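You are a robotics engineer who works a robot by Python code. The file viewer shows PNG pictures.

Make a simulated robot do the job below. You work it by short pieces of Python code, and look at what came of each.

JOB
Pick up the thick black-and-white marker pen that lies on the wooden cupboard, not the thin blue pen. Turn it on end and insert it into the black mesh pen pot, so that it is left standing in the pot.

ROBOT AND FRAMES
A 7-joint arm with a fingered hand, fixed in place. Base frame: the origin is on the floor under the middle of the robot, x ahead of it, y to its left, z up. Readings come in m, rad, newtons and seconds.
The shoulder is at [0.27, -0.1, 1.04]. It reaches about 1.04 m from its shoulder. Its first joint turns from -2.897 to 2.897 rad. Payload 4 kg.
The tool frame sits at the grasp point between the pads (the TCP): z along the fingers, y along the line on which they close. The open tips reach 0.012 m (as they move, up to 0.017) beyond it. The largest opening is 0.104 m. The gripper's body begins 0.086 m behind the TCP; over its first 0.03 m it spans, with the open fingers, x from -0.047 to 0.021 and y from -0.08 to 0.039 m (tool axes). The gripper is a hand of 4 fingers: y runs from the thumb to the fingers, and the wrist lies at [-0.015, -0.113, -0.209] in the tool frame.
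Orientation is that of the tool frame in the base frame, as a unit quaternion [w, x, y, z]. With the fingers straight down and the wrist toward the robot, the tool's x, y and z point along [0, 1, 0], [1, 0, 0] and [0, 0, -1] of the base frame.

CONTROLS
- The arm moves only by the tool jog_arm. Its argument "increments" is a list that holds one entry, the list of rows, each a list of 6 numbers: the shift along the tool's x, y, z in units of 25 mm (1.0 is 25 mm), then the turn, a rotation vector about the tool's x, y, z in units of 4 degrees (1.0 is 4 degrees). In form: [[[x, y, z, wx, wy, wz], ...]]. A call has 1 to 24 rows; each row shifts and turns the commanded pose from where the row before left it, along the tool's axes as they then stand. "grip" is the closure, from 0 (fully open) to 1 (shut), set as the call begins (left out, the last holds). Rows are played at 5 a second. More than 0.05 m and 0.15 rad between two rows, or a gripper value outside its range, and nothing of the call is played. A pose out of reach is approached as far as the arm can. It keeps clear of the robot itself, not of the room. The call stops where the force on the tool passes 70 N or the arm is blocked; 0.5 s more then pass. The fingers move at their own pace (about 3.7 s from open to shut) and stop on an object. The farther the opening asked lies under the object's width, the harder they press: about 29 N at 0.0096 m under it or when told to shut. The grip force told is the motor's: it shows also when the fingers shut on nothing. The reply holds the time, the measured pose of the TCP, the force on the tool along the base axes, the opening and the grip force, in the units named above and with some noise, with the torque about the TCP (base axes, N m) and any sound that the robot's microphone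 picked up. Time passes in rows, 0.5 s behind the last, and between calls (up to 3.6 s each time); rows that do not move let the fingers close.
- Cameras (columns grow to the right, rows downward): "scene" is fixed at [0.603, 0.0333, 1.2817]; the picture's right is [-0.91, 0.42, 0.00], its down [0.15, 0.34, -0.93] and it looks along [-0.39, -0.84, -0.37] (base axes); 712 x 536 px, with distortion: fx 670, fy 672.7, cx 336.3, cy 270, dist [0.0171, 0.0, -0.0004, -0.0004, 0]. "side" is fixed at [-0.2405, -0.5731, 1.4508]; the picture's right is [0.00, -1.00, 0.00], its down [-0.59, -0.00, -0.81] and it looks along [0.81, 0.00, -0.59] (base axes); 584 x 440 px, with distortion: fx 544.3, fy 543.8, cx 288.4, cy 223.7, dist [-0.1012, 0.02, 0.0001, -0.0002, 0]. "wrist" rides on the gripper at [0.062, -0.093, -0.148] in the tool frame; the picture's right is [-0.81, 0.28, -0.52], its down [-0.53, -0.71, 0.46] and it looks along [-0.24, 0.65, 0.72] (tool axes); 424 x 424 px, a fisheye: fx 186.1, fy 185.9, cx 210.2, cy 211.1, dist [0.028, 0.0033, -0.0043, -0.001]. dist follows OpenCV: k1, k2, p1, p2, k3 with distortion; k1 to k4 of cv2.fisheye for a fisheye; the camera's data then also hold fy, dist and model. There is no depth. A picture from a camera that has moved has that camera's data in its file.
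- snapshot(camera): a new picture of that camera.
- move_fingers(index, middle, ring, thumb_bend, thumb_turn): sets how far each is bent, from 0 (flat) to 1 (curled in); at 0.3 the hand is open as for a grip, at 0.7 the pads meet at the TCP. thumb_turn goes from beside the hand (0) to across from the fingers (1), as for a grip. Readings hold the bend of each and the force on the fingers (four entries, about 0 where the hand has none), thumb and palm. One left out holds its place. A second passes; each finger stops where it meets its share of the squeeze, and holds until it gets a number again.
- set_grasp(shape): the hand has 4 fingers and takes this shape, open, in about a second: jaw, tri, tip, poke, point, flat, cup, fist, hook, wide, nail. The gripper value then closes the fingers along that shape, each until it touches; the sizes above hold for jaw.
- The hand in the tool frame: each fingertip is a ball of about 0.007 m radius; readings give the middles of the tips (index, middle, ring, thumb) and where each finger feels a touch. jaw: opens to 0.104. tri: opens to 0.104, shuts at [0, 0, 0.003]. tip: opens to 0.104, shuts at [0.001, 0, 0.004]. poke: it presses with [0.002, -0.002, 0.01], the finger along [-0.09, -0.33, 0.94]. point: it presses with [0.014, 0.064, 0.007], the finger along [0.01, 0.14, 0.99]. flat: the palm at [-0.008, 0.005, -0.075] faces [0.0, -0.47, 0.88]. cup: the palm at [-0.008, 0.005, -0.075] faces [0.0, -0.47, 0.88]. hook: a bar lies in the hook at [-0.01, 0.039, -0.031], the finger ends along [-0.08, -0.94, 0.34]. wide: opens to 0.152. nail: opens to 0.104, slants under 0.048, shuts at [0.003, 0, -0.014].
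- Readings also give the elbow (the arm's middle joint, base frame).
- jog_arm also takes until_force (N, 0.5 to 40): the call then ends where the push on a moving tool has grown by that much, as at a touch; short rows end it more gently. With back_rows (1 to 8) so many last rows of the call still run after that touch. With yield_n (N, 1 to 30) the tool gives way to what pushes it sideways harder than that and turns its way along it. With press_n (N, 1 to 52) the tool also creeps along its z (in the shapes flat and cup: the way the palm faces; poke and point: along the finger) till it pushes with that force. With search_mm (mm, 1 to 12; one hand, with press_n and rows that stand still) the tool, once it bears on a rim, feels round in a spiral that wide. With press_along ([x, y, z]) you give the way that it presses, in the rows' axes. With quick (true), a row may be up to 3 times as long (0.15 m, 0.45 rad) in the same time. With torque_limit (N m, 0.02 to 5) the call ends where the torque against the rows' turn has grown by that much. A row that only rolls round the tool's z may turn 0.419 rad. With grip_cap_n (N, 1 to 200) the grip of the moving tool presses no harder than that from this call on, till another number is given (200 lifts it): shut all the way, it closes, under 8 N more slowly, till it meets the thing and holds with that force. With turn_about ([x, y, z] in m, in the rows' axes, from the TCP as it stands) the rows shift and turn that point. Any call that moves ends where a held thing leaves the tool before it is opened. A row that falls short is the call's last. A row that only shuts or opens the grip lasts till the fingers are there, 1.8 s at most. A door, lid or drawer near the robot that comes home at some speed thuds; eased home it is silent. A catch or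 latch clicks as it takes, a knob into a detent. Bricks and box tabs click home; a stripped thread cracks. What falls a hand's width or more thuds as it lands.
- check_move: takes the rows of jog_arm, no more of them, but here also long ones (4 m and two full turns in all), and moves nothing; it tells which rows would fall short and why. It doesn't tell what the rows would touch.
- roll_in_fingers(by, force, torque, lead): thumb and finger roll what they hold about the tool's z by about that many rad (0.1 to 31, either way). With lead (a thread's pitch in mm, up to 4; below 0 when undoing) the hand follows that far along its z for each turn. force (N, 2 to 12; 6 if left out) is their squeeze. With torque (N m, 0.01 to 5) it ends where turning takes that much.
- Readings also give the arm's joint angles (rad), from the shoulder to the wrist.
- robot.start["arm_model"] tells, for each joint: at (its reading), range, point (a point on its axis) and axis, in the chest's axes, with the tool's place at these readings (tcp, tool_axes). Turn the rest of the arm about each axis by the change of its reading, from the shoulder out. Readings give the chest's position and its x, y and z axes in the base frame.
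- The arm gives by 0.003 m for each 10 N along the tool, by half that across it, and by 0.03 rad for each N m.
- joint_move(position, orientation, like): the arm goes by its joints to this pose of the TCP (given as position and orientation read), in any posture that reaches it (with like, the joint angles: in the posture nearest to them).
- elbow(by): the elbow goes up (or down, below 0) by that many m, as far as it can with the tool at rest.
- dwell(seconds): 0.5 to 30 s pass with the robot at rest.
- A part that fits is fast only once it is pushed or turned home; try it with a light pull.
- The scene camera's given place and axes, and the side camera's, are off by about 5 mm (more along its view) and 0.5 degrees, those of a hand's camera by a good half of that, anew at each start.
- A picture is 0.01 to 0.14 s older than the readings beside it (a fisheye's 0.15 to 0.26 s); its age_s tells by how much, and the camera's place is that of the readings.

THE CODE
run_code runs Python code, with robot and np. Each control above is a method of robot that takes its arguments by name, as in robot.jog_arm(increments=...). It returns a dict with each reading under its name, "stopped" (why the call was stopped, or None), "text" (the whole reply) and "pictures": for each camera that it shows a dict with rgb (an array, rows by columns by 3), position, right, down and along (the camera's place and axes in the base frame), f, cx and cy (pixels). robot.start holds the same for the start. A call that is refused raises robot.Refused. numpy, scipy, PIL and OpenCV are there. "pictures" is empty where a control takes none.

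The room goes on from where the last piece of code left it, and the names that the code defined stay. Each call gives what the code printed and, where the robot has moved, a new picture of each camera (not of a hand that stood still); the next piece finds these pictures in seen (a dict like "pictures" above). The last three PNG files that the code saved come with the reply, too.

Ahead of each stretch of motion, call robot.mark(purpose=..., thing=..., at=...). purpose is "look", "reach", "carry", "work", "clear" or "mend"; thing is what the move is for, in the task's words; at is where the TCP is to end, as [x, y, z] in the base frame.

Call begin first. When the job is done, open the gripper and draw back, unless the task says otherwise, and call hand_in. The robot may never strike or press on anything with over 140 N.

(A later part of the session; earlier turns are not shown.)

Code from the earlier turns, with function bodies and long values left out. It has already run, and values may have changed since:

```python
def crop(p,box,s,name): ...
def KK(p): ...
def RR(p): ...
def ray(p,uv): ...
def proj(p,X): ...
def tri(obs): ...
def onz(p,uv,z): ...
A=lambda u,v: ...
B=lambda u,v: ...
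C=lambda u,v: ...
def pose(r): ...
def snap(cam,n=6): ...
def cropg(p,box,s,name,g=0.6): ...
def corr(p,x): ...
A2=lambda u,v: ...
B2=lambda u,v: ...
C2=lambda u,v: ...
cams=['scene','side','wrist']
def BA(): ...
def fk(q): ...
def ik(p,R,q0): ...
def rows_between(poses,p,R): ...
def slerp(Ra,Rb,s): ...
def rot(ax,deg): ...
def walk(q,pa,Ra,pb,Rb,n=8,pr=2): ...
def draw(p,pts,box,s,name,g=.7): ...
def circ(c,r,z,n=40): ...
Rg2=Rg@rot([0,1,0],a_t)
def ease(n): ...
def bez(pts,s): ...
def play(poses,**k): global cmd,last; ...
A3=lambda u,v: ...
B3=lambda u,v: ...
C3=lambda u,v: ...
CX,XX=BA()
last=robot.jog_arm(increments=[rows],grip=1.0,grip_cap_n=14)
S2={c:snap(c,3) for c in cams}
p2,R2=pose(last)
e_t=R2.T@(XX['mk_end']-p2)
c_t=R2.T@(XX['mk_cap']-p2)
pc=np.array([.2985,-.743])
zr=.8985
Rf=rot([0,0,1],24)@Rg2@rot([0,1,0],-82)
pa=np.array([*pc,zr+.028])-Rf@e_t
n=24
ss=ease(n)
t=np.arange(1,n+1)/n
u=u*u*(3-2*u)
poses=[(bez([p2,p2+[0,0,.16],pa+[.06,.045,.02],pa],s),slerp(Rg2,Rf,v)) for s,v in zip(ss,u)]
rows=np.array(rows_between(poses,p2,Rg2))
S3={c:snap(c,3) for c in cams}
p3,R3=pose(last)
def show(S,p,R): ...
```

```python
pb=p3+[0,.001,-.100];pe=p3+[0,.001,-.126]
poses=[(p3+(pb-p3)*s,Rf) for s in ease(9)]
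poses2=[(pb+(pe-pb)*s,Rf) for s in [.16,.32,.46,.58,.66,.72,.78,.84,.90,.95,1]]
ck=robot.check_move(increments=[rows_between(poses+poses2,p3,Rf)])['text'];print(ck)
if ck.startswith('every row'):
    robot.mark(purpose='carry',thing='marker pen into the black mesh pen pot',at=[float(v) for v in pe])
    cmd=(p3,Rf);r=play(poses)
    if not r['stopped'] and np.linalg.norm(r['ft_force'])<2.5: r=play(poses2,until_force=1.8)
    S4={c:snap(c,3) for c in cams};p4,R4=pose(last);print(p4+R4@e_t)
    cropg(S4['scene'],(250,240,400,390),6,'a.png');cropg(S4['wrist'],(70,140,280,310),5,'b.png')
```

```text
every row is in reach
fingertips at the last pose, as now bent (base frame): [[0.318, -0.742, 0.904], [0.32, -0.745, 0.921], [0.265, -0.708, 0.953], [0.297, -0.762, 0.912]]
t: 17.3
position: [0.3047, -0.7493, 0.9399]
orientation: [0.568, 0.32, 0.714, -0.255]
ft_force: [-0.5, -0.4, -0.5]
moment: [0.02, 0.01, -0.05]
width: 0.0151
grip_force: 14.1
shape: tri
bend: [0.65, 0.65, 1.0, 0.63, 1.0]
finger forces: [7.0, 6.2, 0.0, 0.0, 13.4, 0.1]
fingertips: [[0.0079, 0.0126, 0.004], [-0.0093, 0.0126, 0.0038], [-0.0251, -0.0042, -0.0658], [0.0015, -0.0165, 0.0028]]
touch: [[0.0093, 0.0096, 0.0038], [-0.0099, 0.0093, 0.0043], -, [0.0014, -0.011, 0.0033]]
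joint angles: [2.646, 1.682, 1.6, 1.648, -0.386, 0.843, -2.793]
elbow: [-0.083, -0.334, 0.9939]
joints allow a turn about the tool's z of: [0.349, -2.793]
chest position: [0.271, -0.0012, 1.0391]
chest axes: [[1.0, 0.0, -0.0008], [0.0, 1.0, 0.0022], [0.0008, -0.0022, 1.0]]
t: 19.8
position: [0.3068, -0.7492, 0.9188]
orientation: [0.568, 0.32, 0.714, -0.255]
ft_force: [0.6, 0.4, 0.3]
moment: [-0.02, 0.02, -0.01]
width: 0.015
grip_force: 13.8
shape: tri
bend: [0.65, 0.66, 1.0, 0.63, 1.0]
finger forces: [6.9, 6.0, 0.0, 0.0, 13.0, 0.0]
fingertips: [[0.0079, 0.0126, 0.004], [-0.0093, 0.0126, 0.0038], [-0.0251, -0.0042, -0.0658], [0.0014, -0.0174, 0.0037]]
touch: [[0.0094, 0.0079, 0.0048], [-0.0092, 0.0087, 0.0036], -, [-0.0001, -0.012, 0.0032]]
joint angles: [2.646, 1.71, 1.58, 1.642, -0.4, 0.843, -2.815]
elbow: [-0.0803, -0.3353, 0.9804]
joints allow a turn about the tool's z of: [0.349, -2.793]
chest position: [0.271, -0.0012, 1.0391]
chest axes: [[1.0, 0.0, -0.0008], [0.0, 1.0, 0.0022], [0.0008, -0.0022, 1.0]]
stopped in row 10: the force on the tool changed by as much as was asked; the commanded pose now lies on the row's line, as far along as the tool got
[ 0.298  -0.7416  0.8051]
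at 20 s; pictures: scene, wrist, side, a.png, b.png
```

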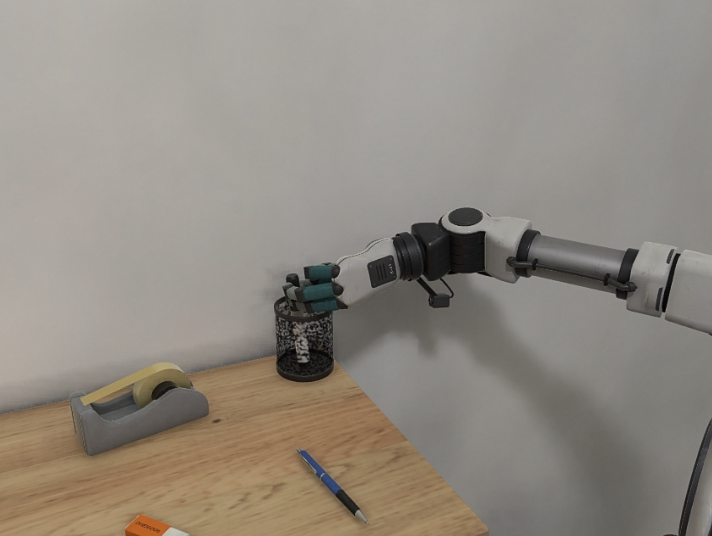

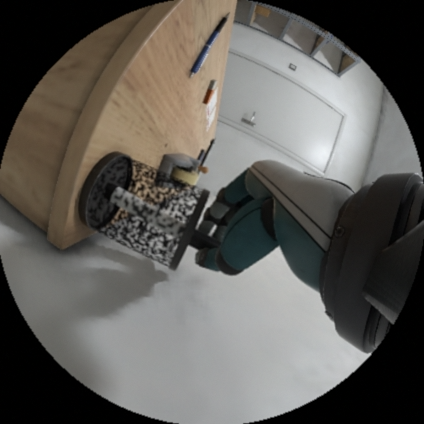

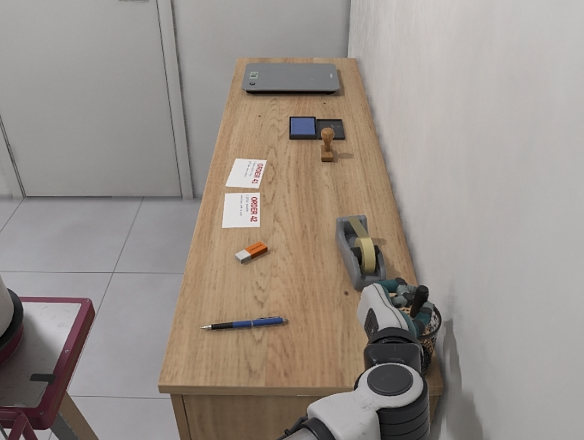

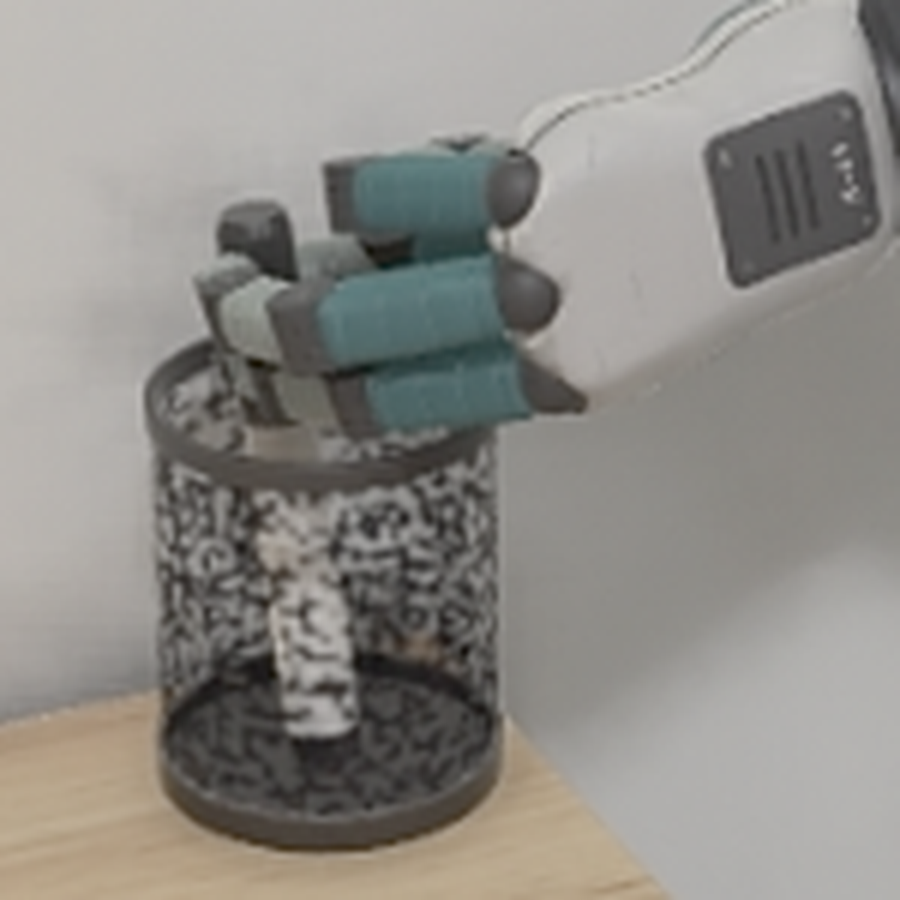

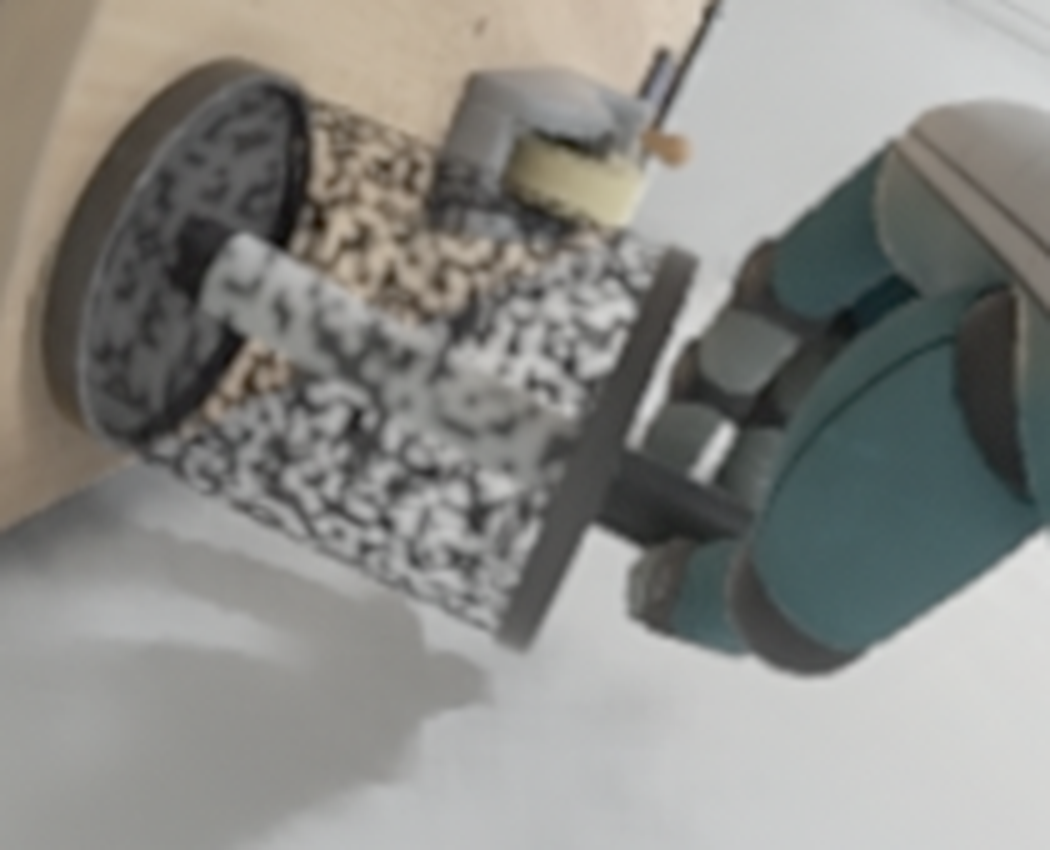

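```python
pz=p4+[-.05,.08,.12]
poses=[(bez([p4,p4+[-.015,.017,.06],pz],s),Rf) for s in ease(12)]
ck=robot.check_move(increments=[rows_between(poses,p4,Rf)])['text'];print(ck)
if ck.startswith('every row'):
    robot.mark(purpose='clear',thing='thick black-and-white marker pen',at=[float(v) for v in pz])
    last=robot.jog_arm(increments=[[[0]*6]*3],grip=0.6);print(last['text'])
    if last['width']>.033 and max(last['finger forces'])<.8:
        cmd=(p4,Rf);r=play(poses,grip=0.0)
    S5={c:snap(c,3) for c in cams}
    pts=[(circ(pc,.04,zr),(0,255,0))]
    draw(corr(S5['scene'],CX['scene']),pts,(240,240,390,390),6,'a.png');draw(corr(S5['side'],CX['side']),pts,(355,270,475,390),7,'b.png')
```

```text
every row is in reach
fingertips at the last pose, as now bent (base frame): [[0.268, -0.662, 1.028], [0.27, -0.665, 1.046], [0.215, -0.628, 1.077], [0.246, -0.682, 1.036]]
t: 21.4
position: [0.3067, -0.7497, 0.9183]
orientation: [0.568, 0.32, 0.714, -0.255]
ft_force: [0.7, 0.4, -0.5]
mean force: [-0.16, 0.09, 0.02]
moment: [0.0, 0.03, -0.01]
width: 0.0412
grip_force: 0.0
shape: tri
bend: [0.54, 0.54, 0.95, 0.54, 1.0]
finger forces: [0.1, 0.0, 0.0, 0.0, 0.1, 0.0]
fingertips: [[0.0092, 0.0282, 0.0041], [-0.0091, 0.0276, 0.0042], [-0.0255, -0.0072, -0.0558], [0.0002, -0.0297, 0.0035]]
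joint angles: [2.646, 1.712, 1.58, 1.641, -0.4, 0.843, -2.817]
elbow: [-0.0803, -0.3353, 0.9804]
joints allow a turn about the tool's z of: [0.349, -2.793]
chest position: [0.271, -0.0012, 1.0391]
chest axes: [[1.0, 0.0, -0.0008], [0.0, 1.0, 0.0022], [0.0008, -0.0022, 1.0]]
t: 24.1
position: [0.257, -0.668, 1.0392]
orientation: [0.568, 0.32, 0.714, -0.255]
ft_force: [-0.1, -0.8, 0.3]
moment: [0.01, 0.02, 0.01]
width: 0.0988
grip_force: 0.1
shape: tri
bend: [0.3, 0.3, 0.95, 0.33, 0.97]
finger forces: [0.0, 0.0, 0.1, 0.0, 0.0, 0.0]
fingertips: [[0.0076, 0.0587, 0.0035], [-0.0078, 0.0586, 0.0038], [-0.0255, -0.0072, -0.0558], [0.0008, -0.0605, 0.0009]]
joint angles: [2.854, 1.599, 1.749, 1.847, -0.367, 0.895, -2.618]
elbow: [-0.1256, -0.2573, 1.0363]
joints allow a turn about the tool's z of: [0.349, -2.269]
chest position: [0.271, -0.0008, 1.0391]
chest axes: [[1.0, 0.0, -0.0007], [0.0, 1.0, 0.0019], [0.0007, -0.0019, 1.0]]
at 24 s; pictures: scene, wrist, side, a.png, b.png
```

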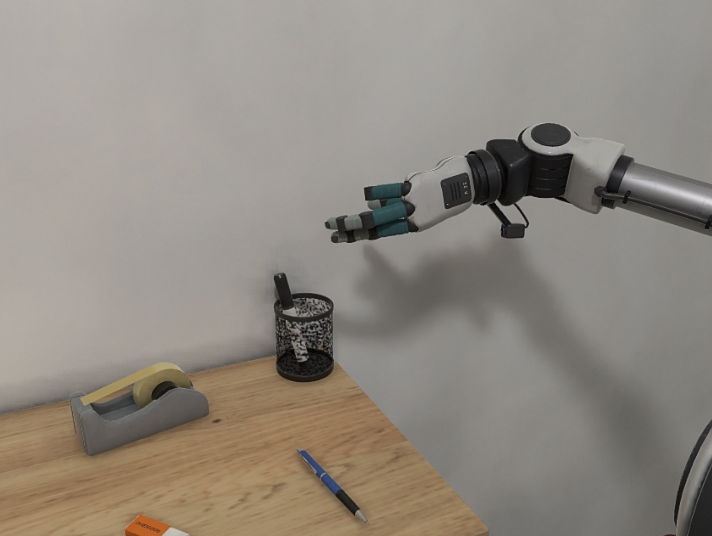

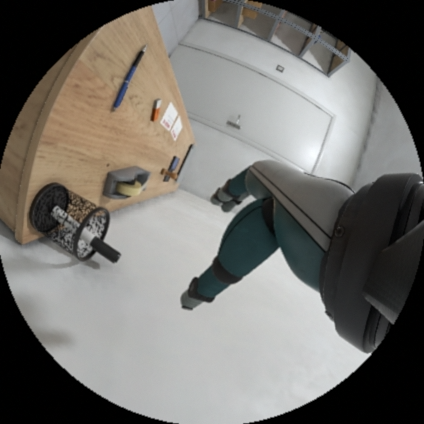

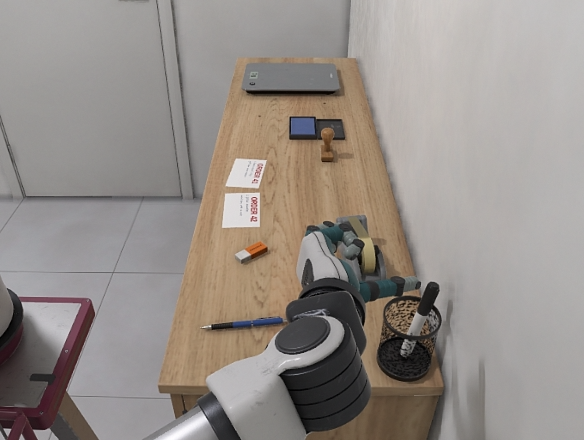

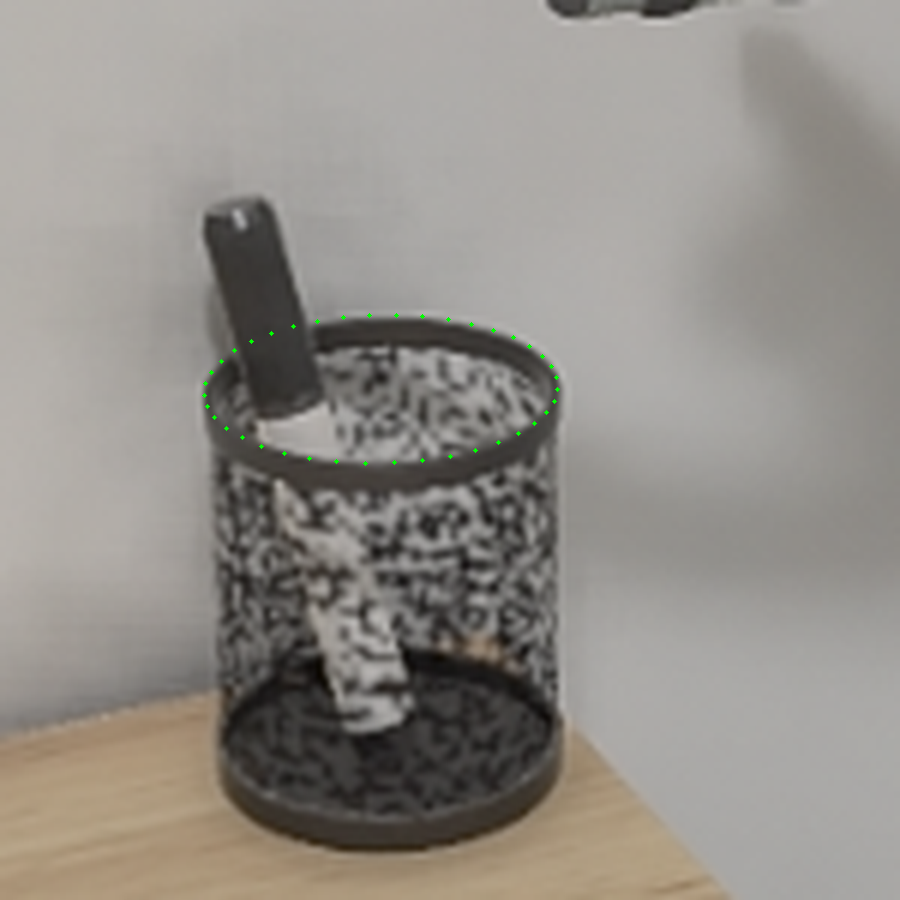

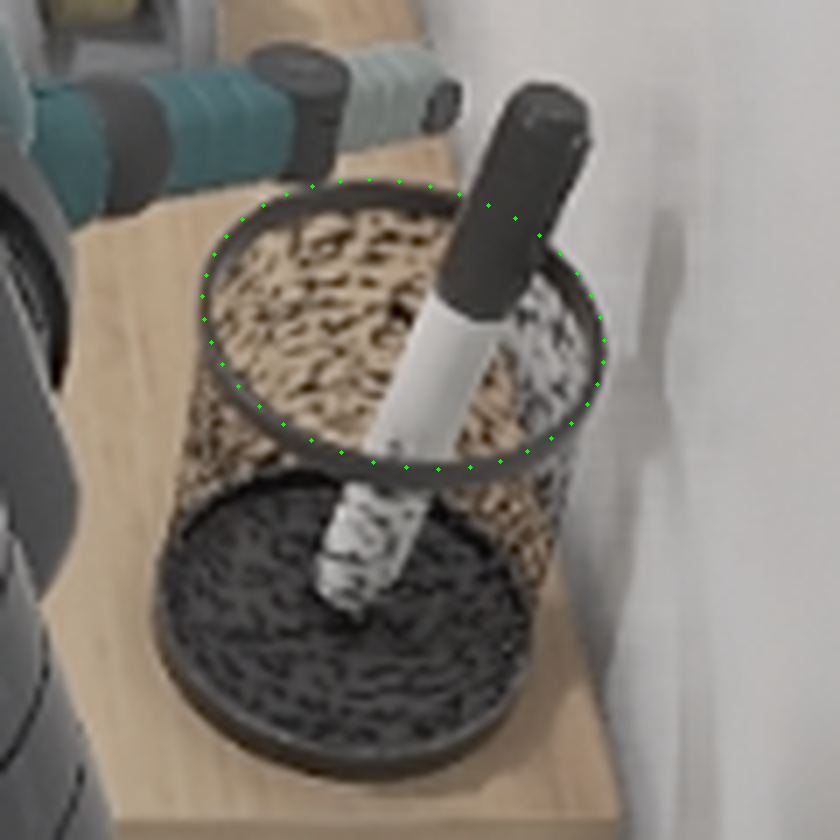

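Request:
hand_in()

```text
Handed in.
```

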